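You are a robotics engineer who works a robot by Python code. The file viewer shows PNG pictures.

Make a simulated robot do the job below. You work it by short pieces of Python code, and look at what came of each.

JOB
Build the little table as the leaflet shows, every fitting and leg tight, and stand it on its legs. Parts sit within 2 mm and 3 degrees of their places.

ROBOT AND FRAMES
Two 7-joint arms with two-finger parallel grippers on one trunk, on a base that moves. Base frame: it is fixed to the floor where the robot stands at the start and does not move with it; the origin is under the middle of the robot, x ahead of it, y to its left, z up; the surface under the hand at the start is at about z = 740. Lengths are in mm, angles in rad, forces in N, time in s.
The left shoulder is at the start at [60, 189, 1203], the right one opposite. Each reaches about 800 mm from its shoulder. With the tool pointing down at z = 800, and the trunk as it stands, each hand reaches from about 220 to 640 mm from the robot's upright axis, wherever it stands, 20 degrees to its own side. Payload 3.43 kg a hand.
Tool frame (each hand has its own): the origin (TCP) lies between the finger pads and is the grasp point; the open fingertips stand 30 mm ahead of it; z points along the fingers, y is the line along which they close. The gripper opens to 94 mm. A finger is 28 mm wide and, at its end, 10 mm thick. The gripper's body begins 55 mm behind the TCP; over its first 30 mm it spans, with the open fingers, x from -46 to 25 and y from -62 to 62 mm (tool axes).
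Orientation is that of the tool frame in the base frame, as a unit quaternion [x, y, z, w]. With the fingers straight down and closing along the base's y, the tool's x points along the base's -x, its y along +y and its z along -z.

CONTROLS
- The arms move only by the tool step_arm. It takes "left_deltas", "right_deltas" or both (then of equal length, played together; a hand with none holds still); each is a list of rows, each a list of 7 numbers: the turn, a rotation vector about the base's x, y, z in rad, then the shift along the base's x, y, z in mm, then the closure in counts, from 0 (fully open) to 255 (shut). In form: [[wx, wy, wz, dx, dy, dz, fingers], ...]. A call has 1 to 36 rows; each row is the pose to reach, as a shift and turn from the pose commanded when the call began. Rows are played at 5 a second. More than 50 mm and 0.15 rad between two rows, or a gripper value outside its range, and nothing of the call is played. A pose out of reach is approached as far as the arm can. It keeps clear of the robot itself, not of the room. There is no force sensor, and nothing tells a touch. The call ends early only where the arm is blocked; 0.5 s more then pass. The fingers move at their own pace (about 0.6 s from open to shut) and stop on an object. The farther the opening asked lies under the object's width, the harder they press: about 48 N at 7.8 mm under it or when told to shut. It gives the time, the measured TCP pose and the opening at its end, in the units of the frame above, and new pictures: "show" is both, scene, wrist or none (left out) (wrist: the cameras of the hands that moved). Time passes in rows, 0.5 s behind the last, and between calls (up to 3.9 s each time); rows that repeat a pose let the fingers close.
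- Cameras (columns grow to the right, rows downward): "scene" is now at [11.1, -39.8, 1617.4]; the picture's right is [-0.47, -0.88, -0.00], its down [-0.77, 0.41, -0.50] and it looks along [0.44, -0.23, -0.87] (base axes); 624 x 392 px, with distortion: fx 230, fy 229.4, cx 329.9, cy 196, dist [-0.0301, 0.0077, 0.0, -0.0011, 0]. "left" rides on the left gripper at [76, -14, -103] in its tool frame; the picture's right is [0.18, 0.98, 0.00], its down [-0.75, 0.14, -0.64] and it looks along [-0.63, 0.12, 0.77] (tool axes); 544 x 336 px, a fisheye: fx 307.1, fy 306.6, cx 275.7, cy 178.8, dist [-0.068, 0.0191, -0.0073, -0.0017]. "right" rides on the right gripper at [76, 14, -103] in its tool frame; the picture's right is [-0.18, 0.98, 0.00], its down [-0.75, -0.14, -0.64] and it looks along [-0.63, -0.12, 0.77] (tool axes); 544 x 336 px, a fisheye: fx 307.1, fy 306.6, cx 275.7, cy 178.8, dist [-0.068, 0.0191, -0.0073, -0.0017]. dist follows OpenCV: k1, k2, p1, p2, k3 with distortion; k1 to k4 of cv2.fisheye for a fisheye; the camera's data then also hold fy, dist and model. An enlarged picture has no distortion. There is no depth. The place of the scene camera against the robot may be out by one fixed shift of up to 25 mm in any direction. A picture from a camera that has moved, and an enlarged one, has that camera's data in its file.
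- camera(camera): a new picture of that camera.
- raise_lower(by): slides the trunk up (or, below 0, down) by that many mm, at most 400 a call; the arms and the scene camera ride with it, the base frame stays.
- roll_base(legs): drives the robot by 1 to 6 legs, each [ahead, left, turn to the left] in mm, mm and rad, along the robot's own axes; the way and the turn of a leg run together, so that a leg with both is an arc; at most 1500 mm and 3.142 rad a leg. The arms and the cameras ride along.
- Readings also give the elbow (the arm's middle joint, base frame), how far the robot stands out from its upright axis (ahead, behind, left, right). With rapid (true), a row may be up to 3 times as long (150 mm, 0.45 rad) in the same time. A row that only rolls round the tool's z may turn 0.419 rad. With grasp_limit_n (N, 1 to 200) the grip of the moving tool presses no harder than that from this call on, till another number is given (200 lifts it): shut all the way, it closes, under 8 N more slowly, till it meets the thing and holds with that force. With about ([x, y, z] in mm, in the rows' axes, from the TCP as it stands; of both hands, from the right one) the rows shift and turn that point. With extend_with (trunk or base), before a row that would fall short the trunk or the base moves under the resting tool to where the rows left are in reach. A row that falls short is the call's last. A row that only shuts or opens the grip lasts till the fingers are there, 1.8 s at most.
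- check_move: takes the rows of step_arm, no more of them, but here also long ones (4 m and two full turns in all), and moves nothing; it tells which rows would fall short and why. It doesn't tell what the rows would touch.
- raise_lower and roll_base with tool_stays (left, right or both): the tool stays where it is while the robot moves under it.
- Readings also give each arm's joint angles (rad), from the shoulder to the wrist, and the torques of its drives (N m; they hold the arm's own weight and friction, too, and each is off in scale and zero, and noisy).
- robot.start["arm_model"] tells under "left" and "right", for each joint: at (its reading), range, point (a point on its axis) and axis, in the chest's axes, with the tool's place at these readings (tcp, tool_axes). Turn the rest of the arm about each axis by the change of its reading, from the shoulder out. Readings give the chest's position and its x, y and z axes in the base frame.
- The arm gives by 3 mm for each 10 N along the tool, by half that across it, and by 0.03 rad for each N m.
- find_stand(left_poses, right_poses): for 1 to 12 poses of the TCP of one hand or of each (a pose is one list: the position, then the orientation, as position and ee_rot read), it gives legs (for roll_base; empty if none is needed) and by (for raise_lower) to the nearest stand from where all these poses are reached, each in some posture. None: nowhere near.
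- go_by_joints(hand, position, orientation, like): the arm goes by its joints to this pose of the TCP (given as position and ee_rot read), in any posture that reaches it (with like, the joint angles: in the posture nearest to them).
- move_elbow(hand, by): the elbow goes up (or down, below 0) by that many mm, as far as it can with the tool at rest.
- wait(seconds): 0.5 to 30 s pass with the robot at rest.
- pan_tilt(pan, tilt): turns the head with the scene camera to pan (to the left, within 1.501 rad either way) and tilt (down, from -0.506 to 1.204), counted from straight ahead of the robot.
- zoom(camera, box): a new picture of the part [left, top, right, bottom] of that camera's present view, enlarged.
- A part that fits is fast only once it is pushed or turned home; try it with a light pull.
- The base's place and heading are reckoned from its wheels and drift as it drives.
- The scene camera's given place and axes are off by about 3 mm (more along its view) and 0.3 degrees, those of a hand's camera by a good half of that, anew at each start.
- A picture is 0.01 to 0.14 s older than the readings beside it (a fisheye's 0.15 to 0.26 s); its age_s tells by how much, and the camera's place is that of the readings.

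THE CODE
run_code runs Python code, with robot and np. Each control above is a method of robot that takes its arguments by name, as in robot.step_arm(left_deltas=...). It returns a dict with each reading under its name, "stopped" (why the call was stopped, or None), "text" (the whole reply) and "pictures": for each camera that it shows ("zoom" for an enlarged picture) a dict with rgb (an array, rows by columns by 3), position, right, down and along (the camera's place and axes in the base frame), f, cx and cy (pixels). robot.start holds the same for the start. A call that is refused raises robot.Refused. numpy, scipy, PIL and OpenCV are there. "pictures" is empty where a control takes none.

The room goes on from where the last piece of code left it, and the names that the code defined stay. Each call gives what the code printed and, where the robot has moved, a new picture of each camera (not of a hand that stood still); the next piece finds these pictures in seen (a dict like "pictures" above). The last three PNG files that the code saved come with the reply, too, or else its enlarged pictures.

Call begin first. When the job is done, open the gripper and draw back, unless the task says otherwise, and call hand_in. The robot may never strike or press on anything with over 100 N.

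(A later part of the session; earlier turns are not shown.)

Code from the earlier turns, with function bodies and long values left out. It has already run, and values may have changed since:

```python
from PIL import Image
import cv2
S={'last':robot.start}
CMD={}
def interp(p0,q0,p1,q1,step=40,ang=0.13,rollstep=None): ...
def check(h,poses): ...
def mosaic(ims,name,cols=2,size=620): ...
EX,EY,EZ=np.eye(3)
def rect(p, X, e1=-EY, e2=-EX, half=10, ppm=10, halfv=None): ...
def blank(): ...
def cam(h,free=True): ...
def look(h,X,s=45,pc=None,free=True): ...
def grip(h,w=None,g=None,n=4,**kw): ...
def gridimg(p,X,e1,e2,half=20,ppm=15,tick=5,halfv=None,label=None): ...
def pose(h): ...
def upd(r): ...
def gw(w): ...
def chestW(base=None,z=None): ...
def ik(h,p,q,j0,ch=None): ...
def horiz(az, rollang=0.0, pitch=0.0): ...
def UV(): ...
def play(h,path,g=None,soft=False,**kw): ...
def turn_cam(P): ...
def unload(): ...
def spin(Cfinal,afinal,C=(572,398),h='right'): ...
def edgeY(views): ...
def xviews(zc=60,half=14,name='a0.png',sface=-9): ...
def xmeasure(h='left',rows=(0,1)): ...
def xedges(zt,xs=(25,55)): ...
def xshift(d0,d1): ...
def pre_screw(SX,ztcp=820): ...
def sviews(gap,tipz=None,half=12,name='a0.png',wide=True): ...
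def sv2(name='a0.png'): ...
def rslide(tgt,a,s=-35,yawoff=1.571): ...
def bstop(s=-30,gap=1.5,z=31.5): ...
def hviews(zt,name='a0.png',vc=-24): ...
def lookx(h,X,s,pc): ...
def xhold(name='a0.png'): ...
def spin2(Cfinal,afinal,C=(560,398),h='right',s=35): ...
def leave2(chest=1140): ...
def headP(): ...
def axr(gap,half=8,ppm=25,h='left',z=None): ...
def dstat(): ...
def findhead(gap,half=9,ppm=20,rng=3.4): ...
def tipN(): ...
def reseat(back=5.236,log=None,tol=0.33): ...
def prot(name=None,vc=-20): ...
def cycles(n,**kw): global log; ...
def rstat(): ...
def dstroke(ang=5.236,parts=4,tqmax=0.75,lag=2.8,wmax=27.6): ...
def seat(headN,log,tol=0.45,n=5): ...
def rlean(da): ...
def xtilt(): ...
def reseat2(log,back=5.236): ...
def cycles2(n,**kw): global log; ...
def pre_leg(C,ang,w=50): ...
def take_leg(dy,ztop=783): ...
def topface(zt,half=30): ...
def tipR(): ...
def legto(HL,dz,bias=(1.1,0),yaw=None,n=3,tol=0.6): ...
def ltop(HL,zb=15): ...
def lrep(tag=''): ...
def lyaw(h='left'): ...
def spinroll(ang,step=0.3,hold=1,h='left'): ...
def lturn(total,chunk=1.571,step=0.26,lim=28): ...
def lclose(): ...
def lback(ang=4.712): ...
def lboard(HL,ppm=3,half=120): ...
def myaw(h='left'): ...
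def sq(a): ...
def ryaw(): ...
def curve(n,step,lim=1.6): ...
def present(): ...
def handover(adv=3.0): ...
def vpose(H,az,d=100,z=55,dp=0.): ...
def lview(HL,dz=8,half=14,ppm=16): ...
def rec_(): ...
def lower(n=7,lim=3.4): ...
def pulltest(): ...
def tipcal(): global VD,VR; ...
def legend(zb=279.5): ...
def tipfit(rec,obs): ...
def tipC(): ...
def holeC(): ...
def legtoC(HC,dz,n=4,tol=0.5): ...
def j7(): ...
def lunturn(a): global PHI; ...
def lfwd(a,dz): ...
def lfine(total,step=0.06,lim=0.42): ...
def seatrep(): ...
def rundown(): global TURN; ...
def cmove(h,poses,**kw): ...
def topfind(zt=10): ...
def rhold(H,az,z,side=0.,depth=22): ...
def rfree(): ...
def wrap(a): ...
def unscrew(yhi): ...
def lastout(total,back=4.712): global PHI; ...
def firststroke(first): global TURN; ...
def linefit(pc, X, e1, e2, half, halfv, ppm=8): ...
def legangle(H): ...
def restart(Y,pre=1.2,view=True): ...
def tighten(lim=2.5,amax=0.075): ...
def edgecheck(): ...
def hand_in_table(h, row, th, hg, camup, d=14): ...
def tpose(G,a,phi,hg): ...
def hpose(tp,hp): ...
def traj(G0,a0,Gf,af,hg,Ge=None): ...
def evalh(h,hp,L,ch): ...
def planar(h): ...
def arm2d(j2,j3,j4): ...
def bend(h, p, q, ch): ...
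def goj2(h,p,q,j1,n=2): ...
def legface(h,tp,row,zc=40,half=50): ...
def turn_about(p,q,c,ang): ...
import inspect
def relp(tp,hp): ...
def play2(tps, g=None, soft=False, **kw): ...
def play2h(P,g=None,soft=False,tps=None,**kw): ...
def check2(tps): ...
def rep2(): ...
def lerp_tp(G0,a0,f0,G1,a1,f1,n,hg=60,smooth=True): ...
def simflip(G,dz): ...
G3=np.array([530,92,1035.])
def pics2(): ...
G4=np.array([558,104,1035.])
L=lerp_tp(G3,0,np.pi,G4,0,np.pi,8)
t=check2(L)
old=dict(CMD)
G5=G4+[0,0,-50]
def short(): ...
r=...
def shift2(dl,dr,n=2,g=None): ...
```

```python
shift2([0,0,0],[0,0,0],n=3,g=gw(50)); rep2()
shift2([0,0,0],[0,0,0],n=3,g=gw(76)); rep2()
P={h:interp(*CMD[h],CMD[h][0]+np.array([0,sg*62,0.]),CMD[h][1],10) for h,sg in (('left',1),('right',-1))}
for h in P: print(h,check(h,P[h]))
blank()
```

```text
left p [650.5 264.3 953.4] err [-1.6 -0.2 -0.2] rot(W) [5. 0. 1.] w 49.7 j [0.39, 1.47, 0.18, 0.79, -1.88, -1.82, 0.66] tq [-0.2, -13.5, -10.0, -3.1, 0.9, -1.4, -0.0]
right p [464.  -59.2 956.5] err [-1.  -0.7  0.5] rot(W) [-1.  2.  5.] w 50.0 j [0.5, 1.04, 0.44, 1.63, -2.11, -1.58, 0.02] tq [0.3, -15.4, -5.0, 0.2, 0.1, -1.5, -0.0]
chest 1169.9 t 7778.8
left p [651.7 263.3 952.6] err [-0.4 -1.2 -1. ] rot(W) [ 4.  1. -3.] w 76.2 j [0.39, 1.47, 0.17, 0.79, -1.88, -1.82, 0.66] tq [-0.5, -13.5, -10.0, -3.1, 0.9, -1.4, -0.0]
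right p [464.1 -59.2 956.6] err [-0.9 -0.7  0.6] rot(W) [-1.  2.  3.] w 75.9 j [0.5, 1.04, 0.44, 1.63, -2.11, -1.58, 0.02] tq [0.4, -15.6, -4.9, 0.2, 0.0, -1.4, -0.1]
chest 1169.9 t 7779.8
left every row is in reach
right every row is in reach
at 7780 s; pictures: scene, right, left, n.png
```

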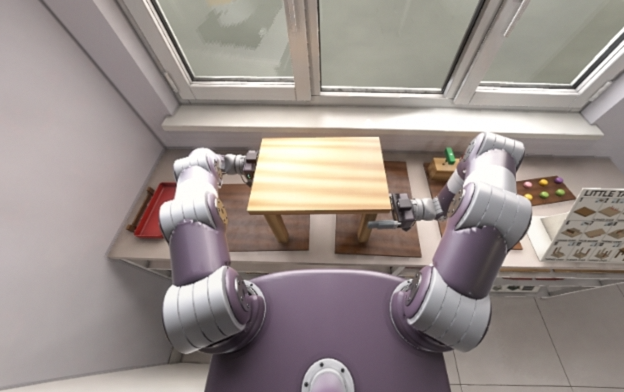

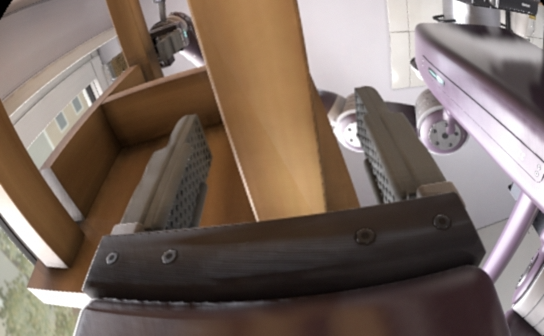

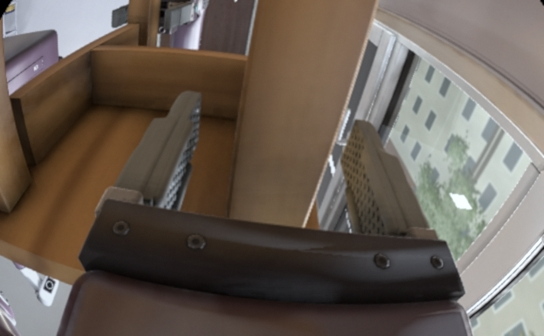

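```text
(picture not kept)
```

```python
play2h({h:P[h]+[P[h][-1]]*2 for h in P}); rep2()
pc=cam('scene')
im=gridimg(pc,np.array([570,330,746.5]),-EY,-EX,330,2,50,halfv=220) if 'EY' in globals() else None
Image.fromarray(im).save('g.png')
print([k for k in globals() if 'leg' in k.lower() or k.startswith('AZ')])
```

```text
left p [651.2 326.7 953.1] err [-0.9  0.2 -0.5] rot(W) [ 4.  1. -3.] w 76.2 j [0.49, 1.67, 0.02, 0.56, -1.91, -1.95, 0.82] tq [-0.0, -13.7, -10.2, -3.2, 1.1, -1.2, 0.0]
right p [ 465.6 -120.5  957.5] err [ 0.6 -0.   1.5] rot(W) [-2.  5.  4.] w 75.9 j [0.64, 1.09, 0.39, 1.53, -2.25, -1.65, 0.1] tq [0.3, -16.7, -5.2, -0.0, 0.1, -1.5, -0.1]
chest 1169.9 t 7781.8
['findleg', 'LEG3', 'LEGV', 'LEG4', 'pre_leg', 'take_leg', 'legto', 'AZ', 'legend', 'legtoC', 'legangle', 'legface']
at 7782 s; pictures: scene, right, left, g.png
```

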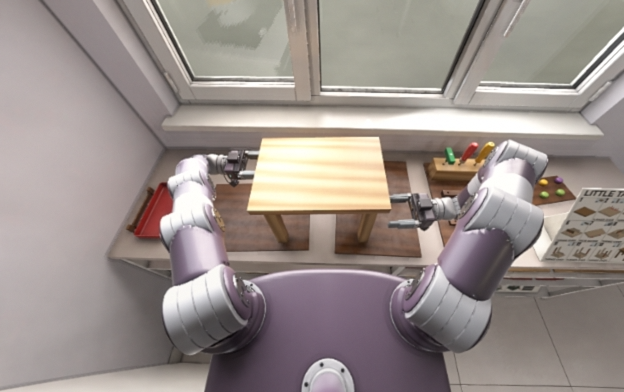

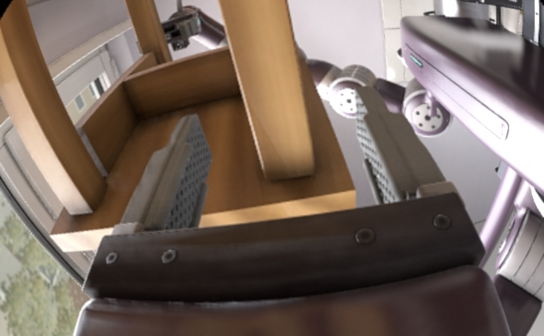

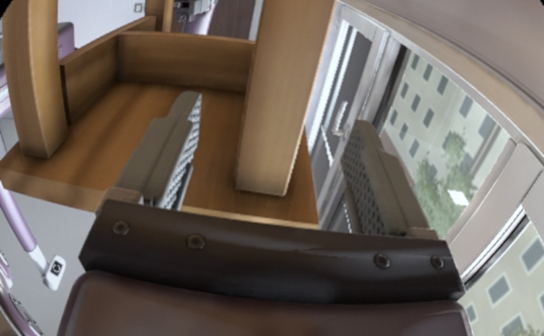

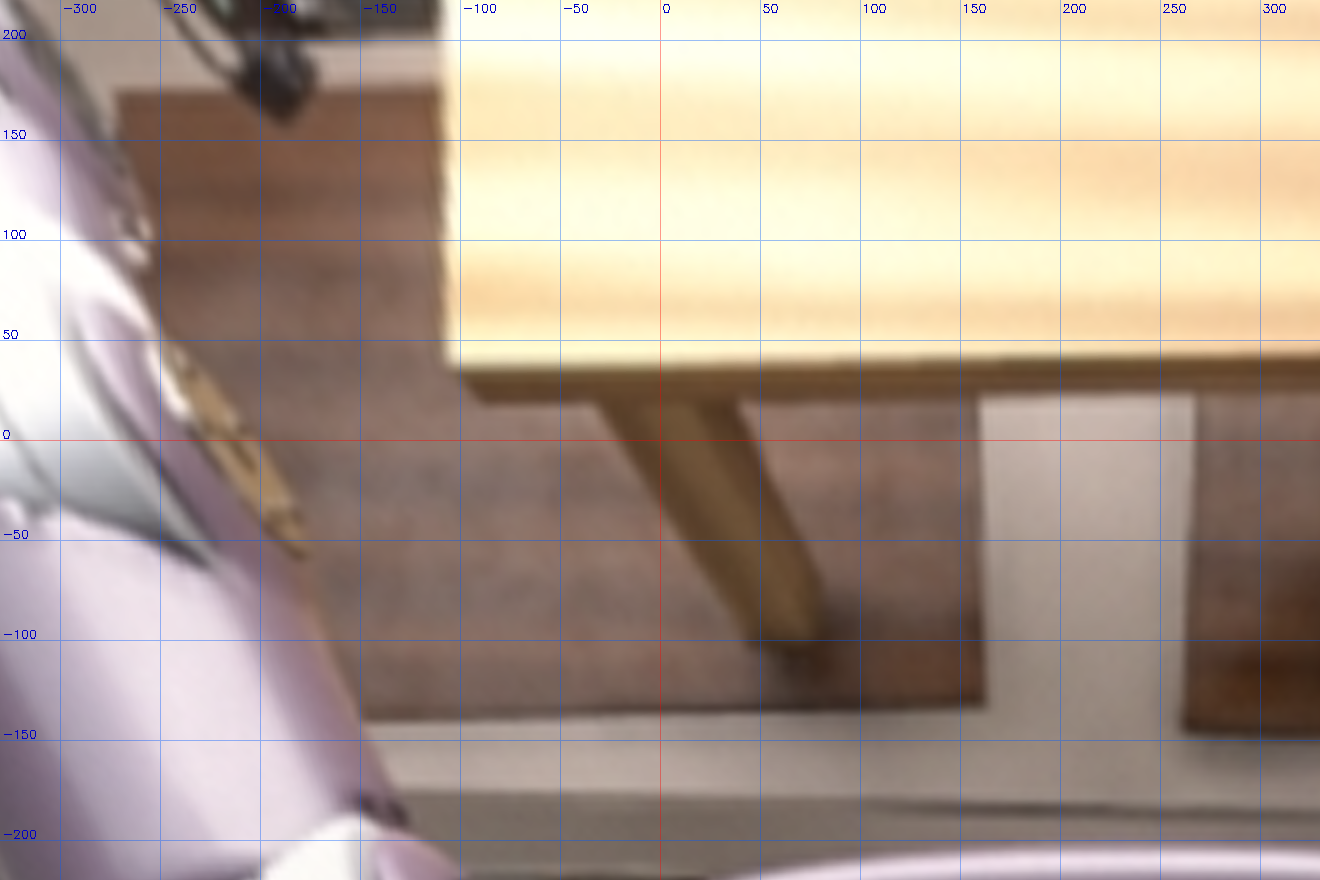

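```python
ch=chestW()
def simcarry(h,hp0,cz,j0=None,dy=240,dx=6):
    c=(np.array([ch[0][0],ch[0][1],cz]),ch[1]); j=np.array(S['last'][h+'_joint angles']) if j0 is None else j0; js=[];es=[]
    for d in [[0,0,0],[0,0,20]]+[[dx*t,dy*t,20] for t in (0.25,0.5,0.75,1)]+[[dx,dy,-5]]:
        j,e=ik(h,hp0[0]+np.array(d,float),hp0[1],j,c); j,e=ik(h,hp0[0]+np.array(d,float),hp0[1],j,c); js.append(j); es.append(e)
    js=np.array(js); return 'maxerr %.1f'%max(es),js.min(0).round(2).tolist(),js.max(0).round(2).tolist()
print(horiz(-np.pi/2,0,0).as_matrix().round(2), CMD['left'][1].as_matrix().round(2))
for cz in (1100,1140):
    for th,z in ((0.5,905),(0.7,885)):
        print(cz,th,z,simcarry('left',(np.array([463,268,z]),horiz(-np.pi/2,0,th)),cz))
    for z in (955,920):
        print(cz,'right',z,simcarry('right',(np.array([653,-56,z]),horiz(np.pi/2,0,0)),cz))
blank()
```

```text
[[ 0.  1.  0.]
 [ 0.  0. -1.]
 [-1.  0. -0.]] [[ 0.  1. -0.]
 [-0. -0. -1.]
 [-1.  0.  0.]]
1100 0.5 905 ('maxerr 0.0', [0.54, 0.59, 0.15, 1.16, -2.6, -1.7, 0.17], [0.95, 1.12, 0.47, 1.87, -2.18, -1.17, 0.4])
1100 0.7 885 ('maxerr 0.0', [0.47, 0.53, 0.17, 1.28, -2.66, -1.46, 0.19], [0.92, 1.02, 0.48, 1.93, -2.17, -0.96, 0.4])
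1100 right 955 ('maxerr 0.0', [-0.16, 1.12, 0.12, 1.14, -1.83, -1.77, 0.58], [0.32, 1.24, 0.16, 1.28, -1.43, -1.48, 0.63])
1100 right 920 ('maxerr 0.0', [-0.16, 1.21, 0.11, 1.06, -1.83, -1.76, 0.54], [0.32, 1.35, 0.16, 1.22, -1.43, -1.48, 0.61])
1140 0.5 905 ('maxerr 0.0', [0.54, 0.69, 0.17, 1.07, -2.6, -1.66, 0.11], [0.95, 1.22, 0.53, 1.78, -2.16, -1.13, 0.38])
1140 0.7 885 ('maxerr 0.0', [0.47, 0.63, 0.21, 1.2, -2.66, -1.42, 0.12], [0.92, 1.11, 0.55, 1.84, -2.12, -0.92, 0.37])
1140 right 955 ('maxerr 0.0', [-0.16, 1.23, 0.1, 1.05, -1.83, -1.76, 0.54], [0.32, 1.36, 0.16, 1.21, -1.43, -1.48, 0.6])
1140 right 920 ('maxerr 0.0', [-0.16, 1.34, 0.08, 0.95, -1.83, -1.76, 0.52], [0.32, 1.49, 0.14, 1.13, -1.43, -1.48, 0.6])
at 7782 s; pictures: n.png
```

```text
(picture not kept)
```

```python
qL=horiz(-np.pi/2,0,0.55); qR=horiz(np.pi/2,0,0)
pathL=interp(*CMD['left'],np.array([560,328,945.]),horiz(-np.pi/2,0,0.2),15,0.06)
pathL+=interp(*pathL[-1],np.array([463,322,925.]),qL,15,0.06)
print(check('left',pathL))
pathR=interp(*CMD['right'],np.array([560,-116,958.]),qR,15,0.06); pathR+=interp(*pathR[-1],np.array([653,-112,958.]),qR,15,0.06)
print(check('right',pathR))
assert 'every row' in check('left',pathL) and 'every row' in check('right',pathR)
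play('left',pathL+[pathL[-1]]*3); play('right',pathR+[pathR[-1]]*3); rep2()
r=robot.camera(camera='scene'); Image.fromarray(r['pictures']['scene']['rgb']).resize((1248,784),Image.LANCZOS).save('s.png')
```

```text
every row is in reach
every row is in reach
left p [463.7 322.7 925.4] err [0.7 0.7 0.4] rot(W) [ 2. -3.  9.] w 76.2 j [0.65, 0.72, 0.63, 1.55, -2.31, -1.17, 0.2] tq [-0.7, -9.9, -8.0, -1.6, 0.2, -1.4, 0.0]
right p [ 651.7 -111.7  958.9] err [-1.3  0.3  0.9] rot(W) [-1. -1.  5.] w 75.9 j [0.42, 1.54, 0.04, 0.85, -1.9, -1.84, 0.67] tq [0.5, -21.1, -7.5, -1.9, 0.7, -1.1, -0.1]
chest 1169.3 t 7789.5
at 7790 s; pictures: scene, right, left, s.png
```

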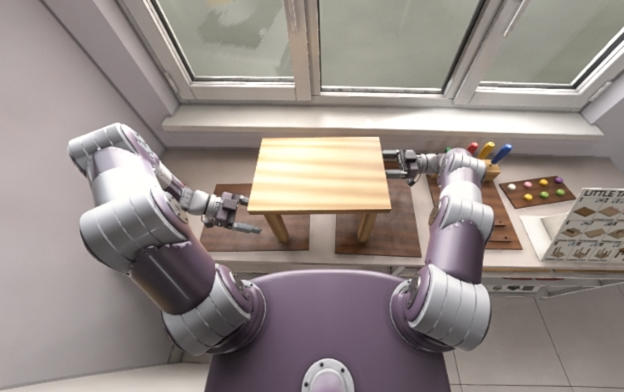

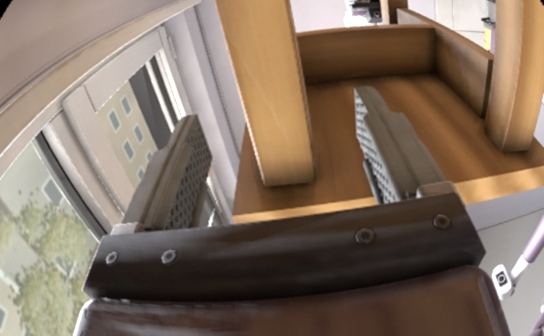

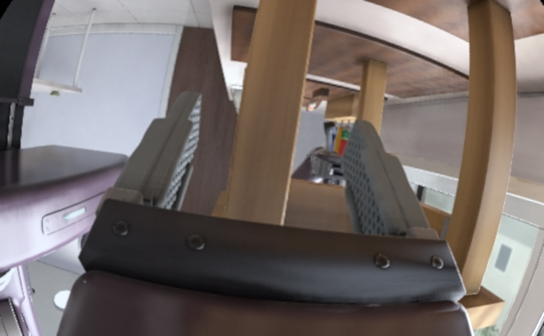

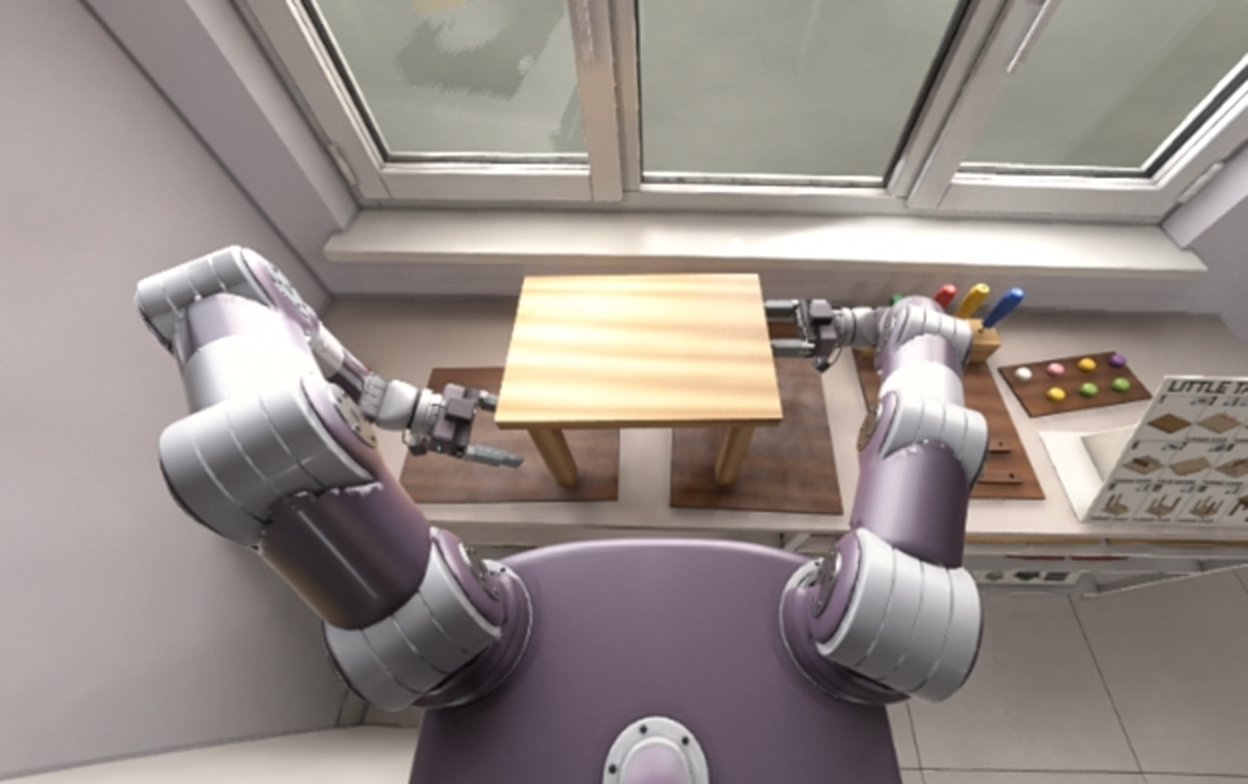

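```python
XL=np.array([463,274.5,905.]); XR=np.array([653,-61,975.])
zl=look('left',XL,110,free=False); zr=look('right',XR,110,free=False)
a=gridimg(zl,XL,EX,-EZ,50,6,4,label='left leg face, right=+X')
b=gridimg(zr,XR,EX,-EZ,50,6,4,label='right leg face, right=+X')
XB=np.array([653,-61,1021.]); zb=look('right',XB,130,free=False)
c=gridimg(zb,XB,EX,-EY,45,7,4,label='inner face plane, right=+X, up=+Y')
mosaic([a,b,c,zb['rgb']],'m.png')
```

```text
at 7790 s; pictures: m.png
```

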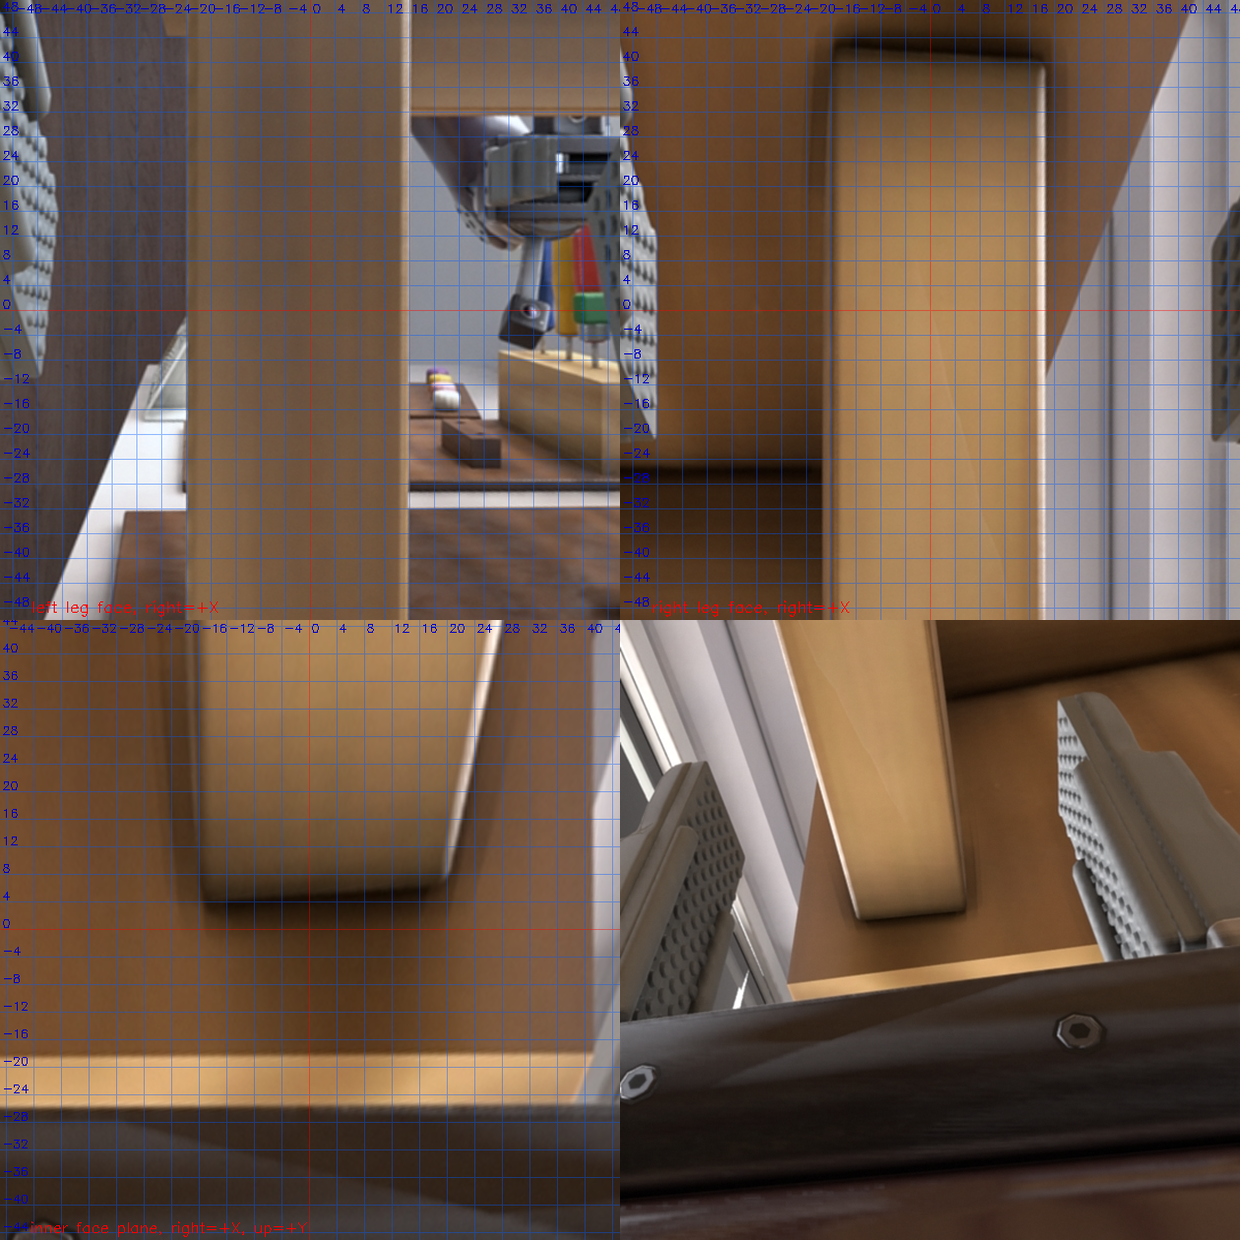

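```python
XB2=np.array([654,-56,1021.])
for k in range(3):
    z1=look('right',XB2,45,free=False); z2=look('right',XB2+[-30,-22,0],130,free=False)
    print('leg',linefit(z1,XB2,EX,-EY,13,5,ppm=14),'board',linefit(z2,XB2+[-35,-23,0],EX,-EY,60,3,ppm=6))
c=gridimg(z1,XB2,EX,-EY,24,24,2,label='inner face plane, right=+X, up=+Y')
mosaic([c,z1['rgb']],'m.png')
```

```text
leg (-0.07, -0.2) board (-0.014, 0.5)
leg (-0.07, -0.2) board (-0.014, 0.5)
leg (-0.07, -0.2) board (-0.014, 0.5)
at 7790 s; pictures: m.png
```

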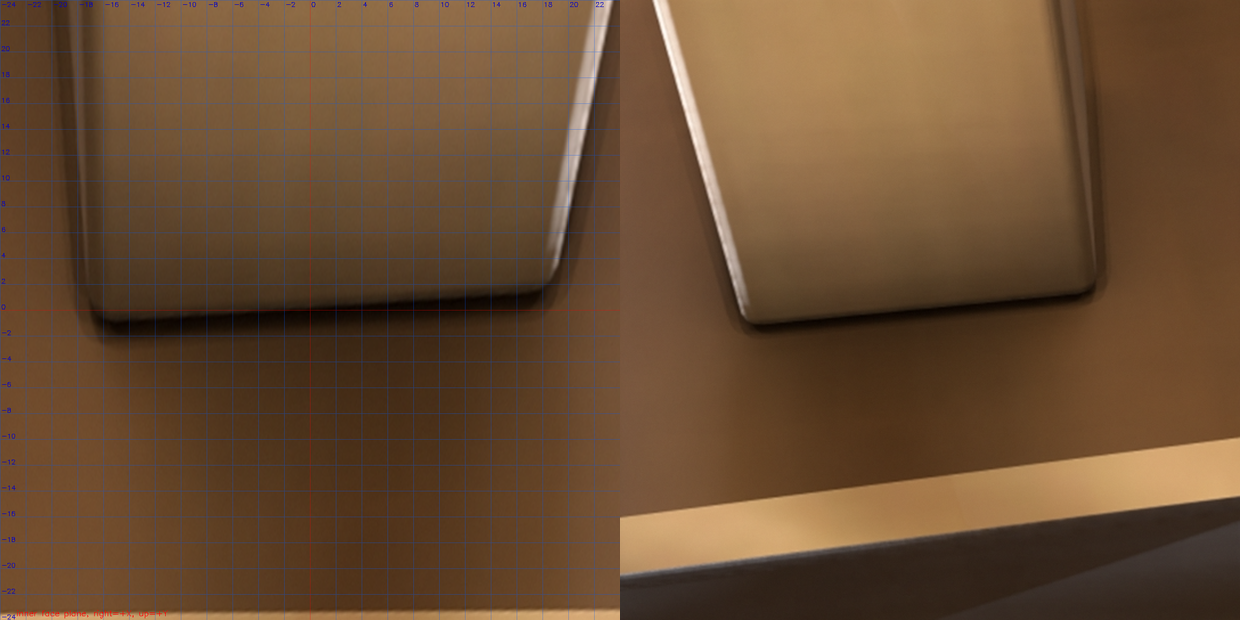

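```python
def edgefit(pc,X,e1,e2,half,halfv,ppm=14,sign=1):
    im=rect(pc,X,e1,e2,half,ppm,halfv).astype(np.float32).sum(2); im=cv2.GaussianBlur(im,(0,0),1.5)
    g=sign*cv2.Sobel(im,cv2.CV_32F,0,1); h,w=g.shape; g=np.clip(g,0,None)**3
    rows=(g*np.arange(h)[:,None]).sum(0)/g.sum(0); u=np.arange(w)
    k=np.polyfit(u[3:-3],rows[3:-3],1); return round(k[0],4),round(float(np.polyval(k,w/2))/ppm-halfv,2),round(float(np.std(rows[3:-3]-np.polyval(k,u[3:-3])))/ppm,3)
for s,off in ((50,[0,-10,0]),(70,[0,-10,0]),(90,[-10,-10,0])):
    z1=look('right',XB2+off,s,free=False)
    print(s,'leg',edgefit(z1,XB2,EX,-EY,12,3,sign=-1),'board',edgefit(z1,XB2+[0,-23.2,0],EX,-EY,22,2,sign=1))
print(S['last']['clock']); blank()
```

```text
50 leg (np.float64(-0.071), -0.41, 0.034) board (np.float64(-0.0068), 0.03, 0.008)
70 leg (np.float64(-0.0692), -0.38, 0.048) board (np.float64(-0.0067), 0.1, 0.006)
90 leg (np.float64(-0.0685), -0.39, 0.07) board (np.float64(-0.0068), 0.07, 0.01)
7789.5
at 7790 s; pictures: n.png
```

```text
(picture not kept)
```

```python
names=[k for k in globals() if not k.startswith('_')]
print(names[-260:])
print(S.keys())
blank()
```

```text
['nm', 'uvs', 'zs2', 'edgeY', 'L4', 'al', 'LEG4', 'qT', 'w_', 'CP', 'uc', 'nc', 'Eend', 'hd', 'qd', 'box', 'W_', 'qSa', 'xviews', 'xmeasure', 'XP', 'XN', 'xedges', 'd0', 'im0', 'xshift', 'ww', 'd1', 'im1', 'sh', 'SX', 'views', 'P_', 'pre_screw', 'SH', 'sviews', 'STZ', 'sv2', 'rslide', 'bstop', 'hviews', 'XG', 'xhold', 'lookx', 'i0', 'spin2', 'leave2', 'q1', 'a_', 'P2', 'PROT', 'headP', 'dv', 'dstat', 's_', 'findhead', 'tipN', 'SEAT', 'HS', 'reseat', 'log', 'out', 'dstroke', 'prot', 'cycles', 'rstat', 'seat', 'hN', 'r_', 'rlean', 'xtilt', 'reseat2', 'cycles2', 'tz', 'qR45', 'qL45', 'LT', 'pre_leg', 'LC', 'LA', 'take_leg',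 'present', 'topface', 'handover', 'qV', 'lview', 'tipR', 'legto', 'ltop', 'lrep', 'lyaw', 'y0', 'spinroll', 'lturn', 'lclose', 'lback', 'TURN', 'pv', 'tg', 'p1', 'lfine', 'lboard', 'myaw', 'sq', 'AB', 'curve', 'c1', 'c2', 'ch0', 'jl', 'jr', 'PS', 'dy', 'cz', 'j0', 'LT0', 'ryaw', 'r0', 'tf', 'vpose', 'AZ', 'VD', 'VR', 'rec', 'rec_', 'lower', 'Y0', 'pulltest', 'H1', 'rv_', 'H3', 'H4', 'tipcal', 'legend', 'tipfit', 'TC', 'YS', 'ex', 'tipC', 'holeC', 'HC', 'legtoC', 'PHI', 'j7', 'lunturn', 'lfwd', 'rundown', 'seatrep', 'A12', 'P12', 'cmove', 'topfind', 'off', 'rhold', 'rfree', 'A11', 'P11', 'az2', 'dv2', 'rv2', 'wrap', 'unscrew', 'lastout', 'held', 'free', 'restart', 'firststroke', 'tighten', 'linefit', 'legangle', 'az1', 'z_', 'edgecheck', 'AT', 'TCn', 'hand_in_table', 'tpose', 'hpose', 'traj', 'evalh', 'hg', 'th', 'L', 'row', 'cu', 'planar', 'mL', 'Pm', 'rng2', 'N_', 'J2', 'J3', 'J4', 'arm2d', 'W2', 'FP', 'cKDTree', 'KD', 'bend', 'Xf', 'dz', 'bs', 'SOL', 'tp0', 'PLc', 'QLc', 'PRc', 'QRc', 'GL', 'GRp', 'jL', 'jR', 'goj2', 'Nt', 'Ut', 'legface', 'turn_about', 'cR', 'PRg', 'QRg', 'zR', 'TQ0', 'relp', 'play2', 'play2h', 'check2', 'rep2', 'HP', 'lerp_tp', 'G0', 'L1', 'L2', 'REF', 'NOW', 'Gm', 'G1', 'tpd', 'ql', 'simflip', 'c0', 'old', 'dzc', 'G2', 'G3', 'pics2', 'G4', 'G5', 'short', 'shift2', 'simcarry', 'qL', 'pathL', 'pathR', 'XL', 'XR', 'XB', 'zb', 'XB2', 'edgefit', 'types']
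dict_keys(['last', 'dv', 'tp'])
at 7790 s; pictures: n.png
```

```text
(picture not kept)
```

```python
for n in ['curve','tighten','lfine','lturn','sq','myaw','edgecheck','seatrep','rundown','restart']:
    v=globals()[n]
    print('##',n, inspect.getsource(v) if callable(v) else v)
for n in ['c1','c2','rec','rec_','A12','A11','P12','P11','PHI','TURN','AB']:
    print(n, str(globals()[n])[:1500])
blank()
```

```text
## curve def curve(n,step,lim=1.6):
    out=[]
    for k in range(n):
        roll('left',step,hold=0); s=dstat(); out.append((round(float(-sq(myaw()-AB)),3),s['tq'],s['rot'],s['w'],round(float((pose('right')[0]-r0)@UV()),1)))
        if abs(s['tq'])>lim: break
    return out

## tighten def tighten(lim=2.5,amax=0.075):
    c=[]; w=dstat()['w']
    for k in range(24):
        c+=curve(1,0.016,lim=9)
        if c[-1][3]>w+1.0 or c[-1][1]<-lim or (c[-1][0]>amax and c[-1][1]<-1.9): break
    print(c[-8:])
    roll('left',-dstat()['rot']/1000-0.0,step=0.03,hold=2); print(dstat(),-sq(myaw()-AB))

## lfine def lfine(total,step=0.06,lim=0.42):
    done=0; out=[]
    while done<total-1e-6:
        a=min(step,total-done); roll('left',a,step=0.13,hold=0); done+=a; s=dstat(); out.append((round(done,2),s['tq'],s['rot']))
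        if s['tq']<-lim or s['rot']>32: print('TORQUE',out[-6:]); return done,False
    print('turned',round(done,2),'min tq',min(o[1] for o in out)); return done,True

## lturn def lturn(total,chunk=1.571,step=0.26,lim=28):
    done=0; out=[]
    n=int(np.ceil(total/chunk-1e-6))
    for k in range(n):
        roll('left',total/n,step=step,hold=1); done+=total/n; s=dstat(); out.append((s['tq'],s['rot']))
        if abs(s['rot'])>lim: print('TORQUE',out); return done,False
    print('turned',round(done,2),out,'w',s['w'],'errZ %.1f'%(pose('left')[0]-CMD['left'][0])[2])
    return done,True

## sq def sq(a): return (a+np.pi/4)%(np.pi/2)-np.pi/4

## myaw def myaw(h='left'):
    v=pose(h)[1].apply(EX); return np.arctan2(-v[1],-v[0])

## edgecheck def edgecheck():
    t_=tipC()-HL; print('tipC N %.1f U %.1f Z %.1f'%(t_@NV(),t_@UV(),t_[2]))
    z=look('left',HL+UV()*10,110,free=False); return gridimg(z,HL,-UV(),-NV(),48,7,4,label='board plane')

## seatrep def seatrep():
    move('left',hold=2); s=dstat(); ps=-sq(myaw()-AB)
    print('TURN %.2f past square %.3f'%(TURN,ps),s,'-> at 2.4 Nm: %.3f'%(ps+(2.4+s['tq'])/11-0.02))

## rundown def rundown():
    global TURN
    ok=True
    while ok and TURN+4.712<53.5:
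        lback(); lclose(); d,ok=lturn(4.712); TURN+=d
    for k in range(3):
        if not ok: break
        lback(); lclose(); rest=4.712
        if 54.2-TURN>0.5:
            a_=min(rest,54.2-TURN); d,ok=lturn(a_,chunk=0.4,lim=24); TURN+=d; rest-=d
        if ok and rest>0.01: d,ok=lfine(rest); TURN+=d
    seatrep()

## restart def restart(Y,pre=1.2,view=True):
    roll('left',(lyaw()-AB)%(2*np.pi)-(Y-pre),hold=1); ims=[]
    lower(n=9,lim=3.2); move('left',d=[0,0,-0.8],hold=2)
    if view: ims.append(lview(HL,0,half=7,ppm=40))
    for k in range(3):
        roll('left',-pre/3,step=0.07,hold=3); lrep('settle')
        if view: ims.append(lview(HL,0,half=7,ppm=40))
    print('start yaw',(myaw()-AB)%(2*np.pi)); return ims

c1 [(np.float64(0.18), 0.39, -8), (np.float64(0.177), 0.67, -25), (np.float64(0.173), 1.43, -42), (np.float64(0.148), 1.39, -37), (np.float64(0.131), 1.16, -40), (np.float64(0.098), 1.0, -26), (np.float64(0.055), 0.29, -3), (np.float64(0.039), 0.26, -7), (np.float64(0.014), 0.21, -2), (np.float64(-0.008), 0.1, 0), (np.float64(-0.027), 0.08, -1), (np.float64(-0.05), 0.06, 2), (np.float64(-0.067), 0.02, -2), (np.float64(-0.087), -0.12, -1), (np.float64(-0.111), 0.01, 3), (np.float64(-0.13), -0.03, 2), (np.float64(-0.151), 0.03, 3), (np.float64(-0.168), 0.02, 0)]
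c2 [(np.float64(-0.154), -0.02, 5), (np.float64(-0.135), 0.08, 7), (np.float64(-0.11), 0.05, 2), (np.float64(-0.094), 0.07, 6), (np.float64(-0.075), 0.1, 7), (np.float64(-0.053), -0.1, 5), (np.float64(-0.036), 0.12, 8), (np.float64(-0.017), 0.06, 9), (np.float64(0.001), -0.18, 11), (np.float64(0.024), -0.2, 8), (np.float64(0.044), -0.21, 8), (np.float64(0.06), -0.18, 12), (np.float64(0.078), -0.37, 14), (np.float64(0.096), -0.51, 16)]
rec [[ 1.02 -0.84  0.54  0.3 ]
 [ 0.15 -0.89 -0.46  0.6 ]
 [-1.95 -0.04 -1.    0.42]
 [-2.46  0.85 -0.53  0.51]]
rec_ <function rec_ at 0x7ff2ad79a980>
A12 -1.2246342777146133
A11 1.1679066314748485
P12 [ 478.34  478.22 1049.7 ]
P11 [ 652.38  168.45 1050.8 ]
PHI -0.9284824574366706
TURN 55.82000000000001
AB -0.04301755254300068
at 7790 s; pictures: n.png
```

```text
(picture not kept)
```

```python
def twist(h,X,Y,Z=1019.):
    sg=1 if h=='left' else -1
    Xb=np.array([X,Y+sg*18,Z]); z1=look(h,Xb+[0,sg*10,0],70,free=False)
    e2=sg*EY   # rows run outward
    a=linefit(z1,Xb,EX,e2,12,9,ppm=10); Xl=Xb+e2*a[1]
    b=linefit(z1,Xl+e2*22.5,EX,e2,20,3.5,ppm=10); Xe=Xl+e2*(22.5+b[1])
    l=edgefit(z1,Xl,EX,e2,12,3,sign=-1); e=edgefit(z1,Xe,EX,e2,22,2,sign=1)
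    print(h,X,Y,'leg',l,'board',e,'at',Xl.round(1),Xe.round(1),'twist ccw deg %.2f'%np.degrees(sg*(l[0]-e[0])))
    return gridimg(z1,Xl+e2*8,EX,e2,26,20,2)
ims=[twist('right',653,-41)]
cmove('right',[(np.array([463,-112,958.]),qR)],step=15,hold=4)
ims.append(twist('right',463,-41))
q0L=horiz(-np.pi/2,0,0)
cmove('left',[(np.array([463,326,955.]),q0L)],step=15,ang=0.06,hold=4)
ims.append(twist('left',462,258,1016.))
cmove('left',[(np.array([645,326,955.]),q0L)],step=15,hold=4)
ims.append(twist('left',652,258,1016.))
mosaic(ims,'m.png')
```

```text
right 653 -41 leg (np.float64(-0.0678), -0.07, 0.047) board (np.float64(-0.0068), -0.01, 0.006) at [ 653.  -58. 1019.] [ 653.   -81.2 1019. ] twist ccw deg 3.50
right 463 -41 leg (np.float64(-0.0695), -0.2, 0.092) board (np.float64(-0.0089), 0.03, 0.006) at [ 463.   -57.6 1019. ] [ 463.   -80.9 1019. ] twist ccw deg 3.47
left 462 258 leg (np.float64(0.0052), 0.01, 0.015) board (np.float64(0.003), -0.02, 0.01) at [ 462.   275.4 1016. ] [ 462.   298.4 1016. ] twist ccw deg 0.13
left 652 258 leg (np.float64(0.0127), -0.03, 0.012) board (np.float64(0.0055), -0.0, 0.006) at [ 652.   276.8 1016. ] [ 652.   299.8 1016. ] twist ccw deg 0.41
at 7800 s; pictures: scene, right, left, m.png
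```

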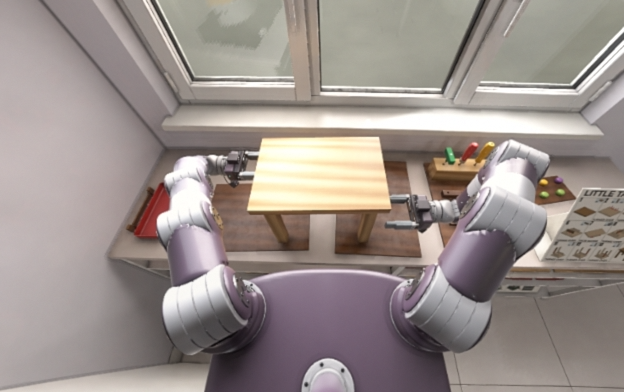

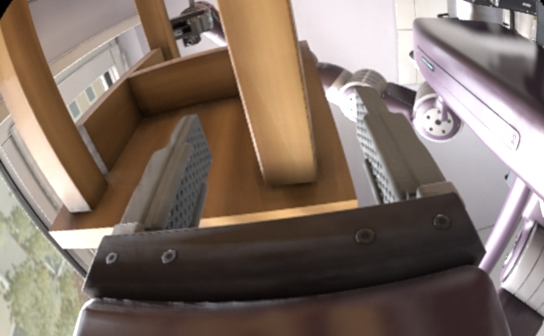

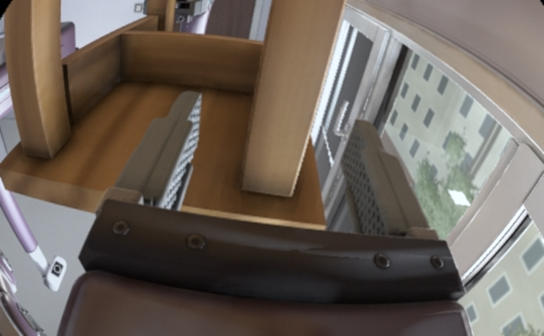

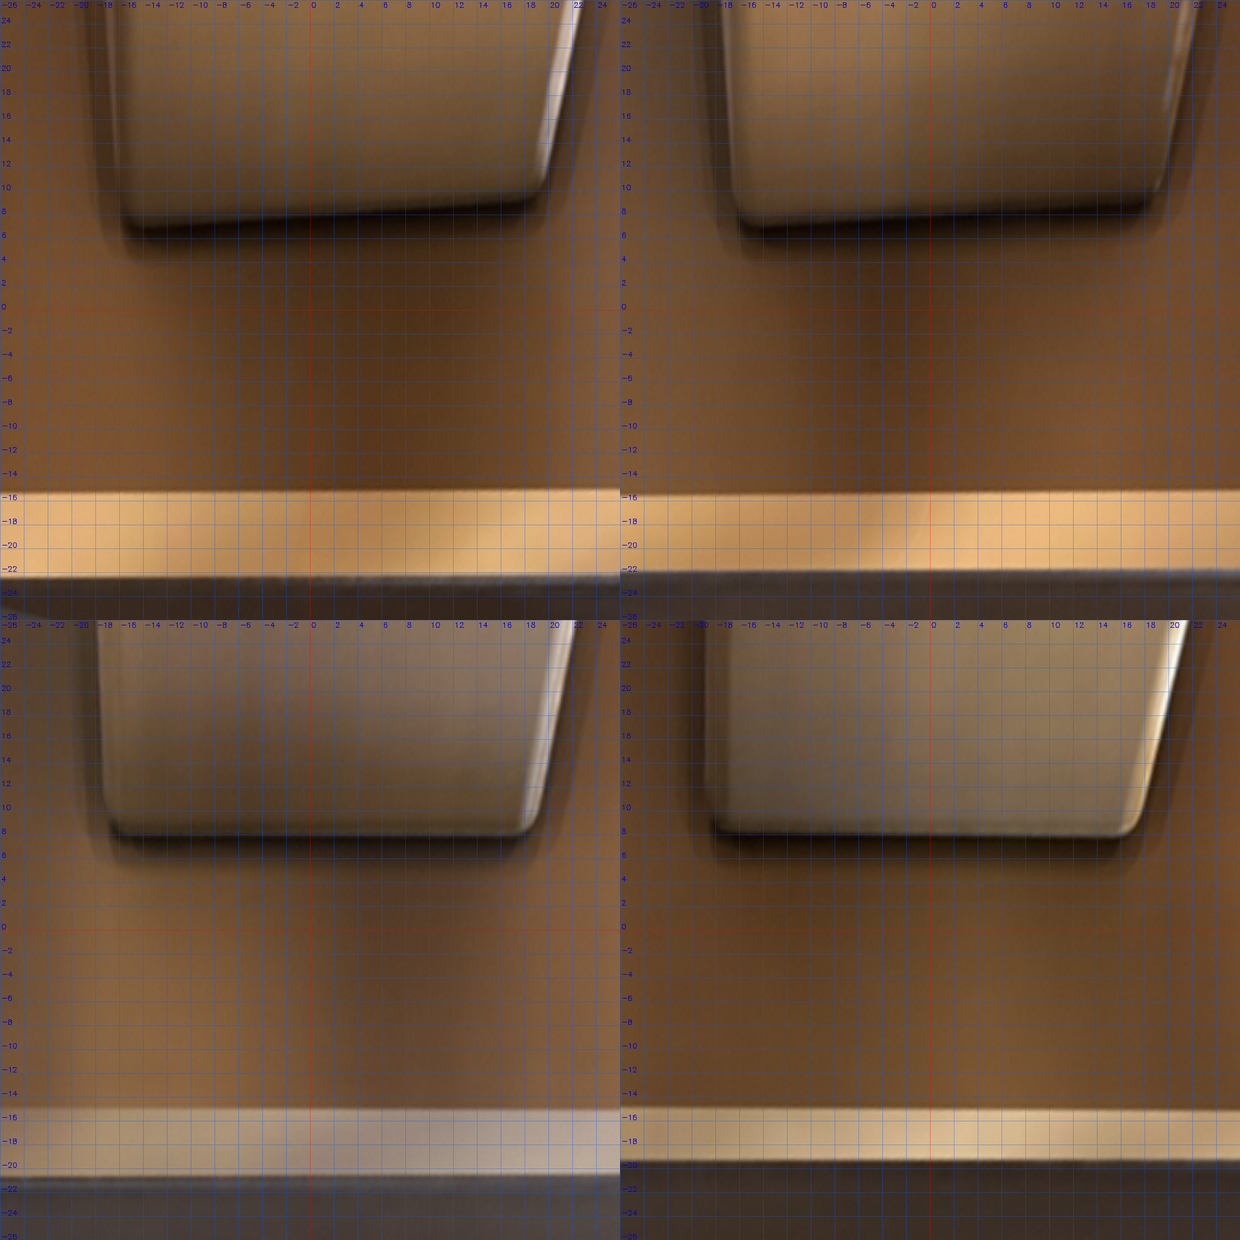

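```python
def trial(X,Yc,az,alpha,z=945.,d=2.):
    c=np.array([X,Yc,z]); q=horiz(np.pi/2+az,0,0); zt=q.apply(EZ)
    cmove('right',[(c-70*zt,q)],step=15,ang=0.05)
    cmove('right',[(c-d*zt,q)],step=10,hold=2)
    grip('right',w=46,n=3); w0=grip('right',g=255,n=4)
    p0,q0=CMD['right']; y0=myz(); out=[]; print('closed',w0,(pose('right')[0]-p0).round(1),'rot',round(y0-az,4))
    n=int(np.ceil(alpha/0.012))
    for a in np.arange(1,n+1)/n*alpha:
        r=play('right',[turn_about(p0,q0,c,-a)]*1)
        out.append((round(a*1000),round((y0-myz())*1000),r['right_grip_width'],r['right_joint torques'][5],(pose('right')[0]-CMD['right'][0])[:2].round(1).tolist()))
    for o in out: print('  ',o)
    play('right',[turn_about(p0,q0,c,-a) for a in np.linspace(alpha,0.005,4)]+[turn_about(p0,q0,c,-0.005)]*2)
    print('back',round((y0-myz())*1000),S['last']['right_grip_width'])
    grip('right',w=50,n=3); grip('right',w=76,n=3)
    cmove('right',[(c-70*zt,q)],step=12)
    cmove('right',[(np.array([X-1,-112,958.]),qR)],step=15,hold=4)
    return twist('right',X-1,-41)
def myz():
    v=pose('right')[1].apply(EZ); return np.arctan2(v[1],v[0])-np.pi/2
cmove('left',[(np.array([463,326,955.]),q0L)],step=15)
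cmove('right',[(np.array([653,-112,958.]),qR)],step=15,hold=2)
im=trial(654.5,-42,0.068,0.048); Image.fromarray(im).resize((500,500)).save('t.png')
```

```text
closed 40.0 [0.2 0.1 1.1] rot 0.0024
   (12, -2, 40.0, -1.04, [0.1, 0.1])
   (24, 5, 40.0, -0.99, [0.1, 0.1])
   (36, 8, 40.0, -0.86, [0.1, 0.2])
   (48, 15, 40.0, -1.02, [0.0, 0.1])
back 12 40.0
right 653.5 -41 leg (np.float64(-0.0688), -0.07, 0.042) board (np.float64(-0.0093), 0.06, 0.007) at [ 653.5  -58.3 1019. ] [ 653.5  -81.5 1019. ] twist ccw deg 3.41
at 7820 s; pictures: scene, right, left, t.png
```

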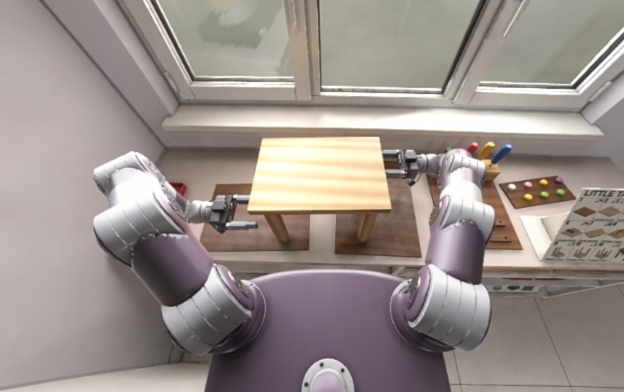

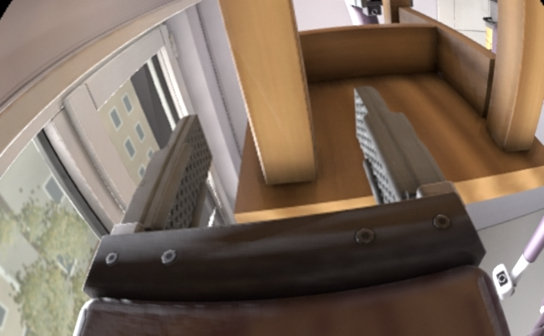

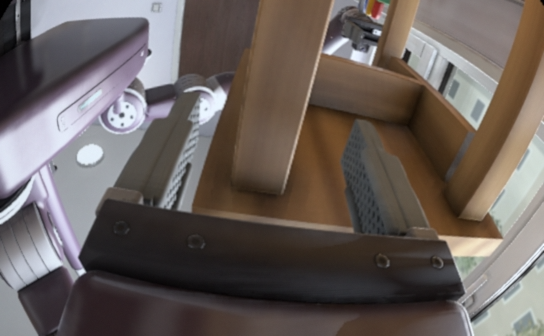

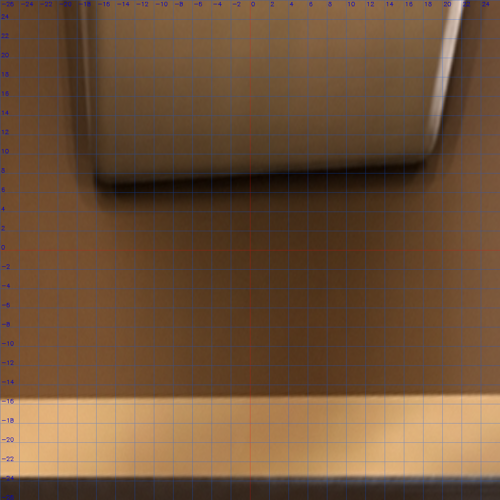

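```python
im=trial(654.5,-42,0.068,0.070); Image.fromarray(im).resize((500,500)).save('t.png')
```

```text
closed 39.6 [-0.9 -0.8 -0.2] rot -0.0027
   (12, -1, 39.6, -1.0, [-0.9, -0.8])
   (23, 1, 39.6, -1.02, [-1.4, -0.6])
   (35, 4, 39.6, -1.28, [-1.5, -0.7])
   (47, 9, 40.2, -1.36, [-1.4, -0.6])
   (58, 17, 40.2, -1.3, [-1.5, -0.5])
   (70, 24, 40.2, -1.26, [-1.7, -0.5])
back 19 40.0
right 653.5 -41 leg (np.float64(-0.0605), -0.1, 0.057) board (np.float64(-0.0057), -0.01, 0.007) at [ 653.5  -58.2 1019. ] [ 653.5  -81.5 1019. ] twist ccw deg 3.14
at 7834 s; pictures: scene, right, t.png
```

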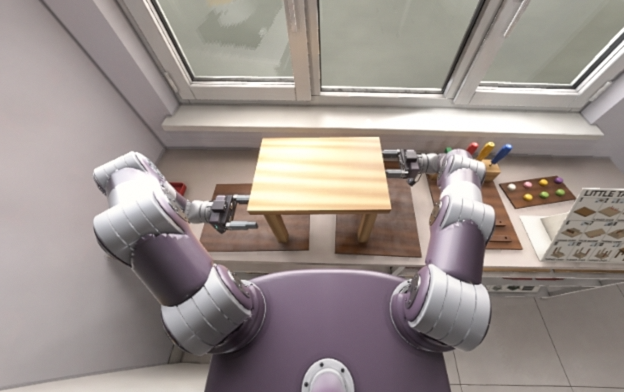

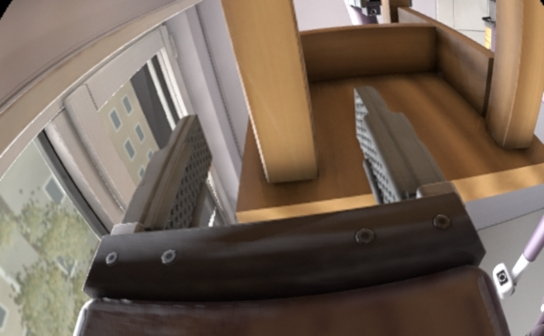

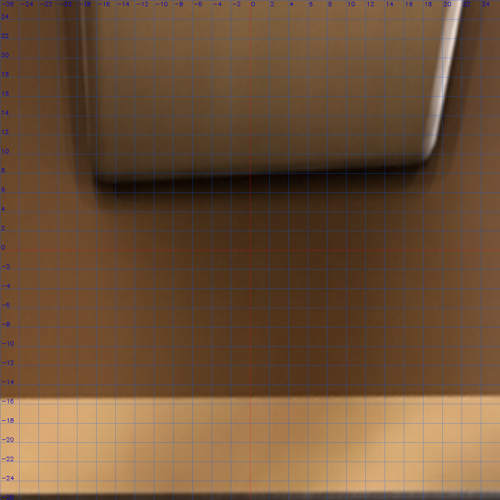

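```python
im=trial(654.5,-42,0.061,0.071); Image.fromarray(im).resize((500,500)).save('t.png')
```

```text
closed 40.1 [-2.  -0.3  0.3] rot -0.009
   (12, -4, 40.1, -0.86, [-2.0, -0.3])
   (24, -2, 40.1, -0.59, [-1.9, -0.3])
   (36, -3, 40.1, -0.72, [-1.9, -0.3])
   (47, 6, 40.1, -0.63, [-1.9, -0.4])
   (59, 14, 40.0, -0.7, [-1.9, -0.5])
   (71, 13, 40.0, -0.97, [-1.8, -0.5])
back 13 40.1
right 653.5 -41 leg (np.float64(-0.055), -0.16, 0.045) board (np.float64(-0.0047), 0.04, 0.006) at [ 653.5  -57.3 1019. ] [ 653.5  -80.6 1019. ] twist ccw deg 2.88
at 7848 s; pictures: scene, right, t.png
```

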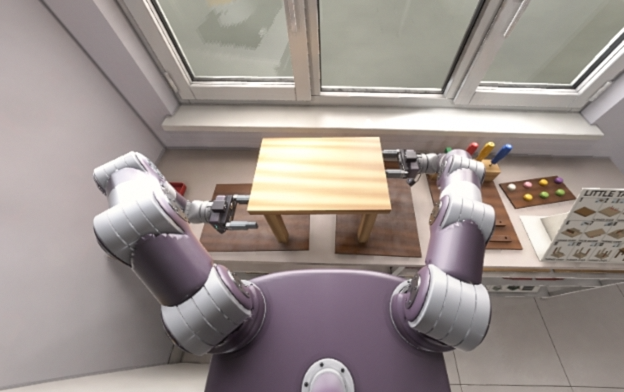

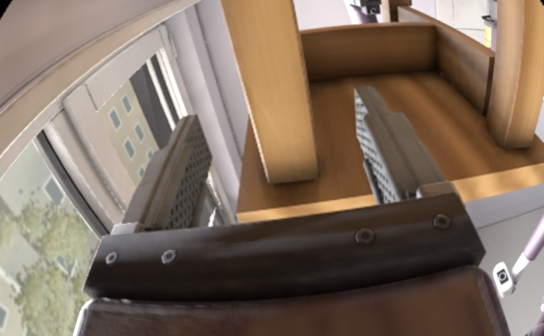

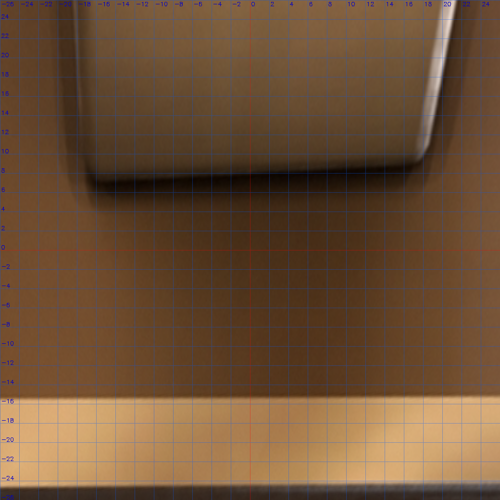

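```python
im=trial(654.,-41.5,0.056,0.067); Image.fromarray(im).resize((500,500)).save('t.png')
```

```text
closed 40.0 [1.2 1.3 1.5] rot 0.0003
   (11, 2, 40.0, -1.26, [1.1, 1.2])
   (22, 1, 40.0, -0.45, [1.1, 1.2])
   (34, 7, 40.0, -0.11, [1.2, 1.1])
   (45, 11, 40.0, -0.29, [1.2, 1.0])
   (56, 18, 40.0, -0.61, [1.3, 0.9])
   (67, 24, 40.0, -0.76, [1.2, 0.9])
back 22 40.2
right 653.0 -41 leg (np.float64(-0.047), -0.14, 0.044) board (np.float64(-0.0082), 0.05, 0.006) at [ 653.   -57.9 1019. ] [ 653.  -81. 1019.] twist ccw deg 2.22
at 7863 s; pictures: scene, right, t.png
```

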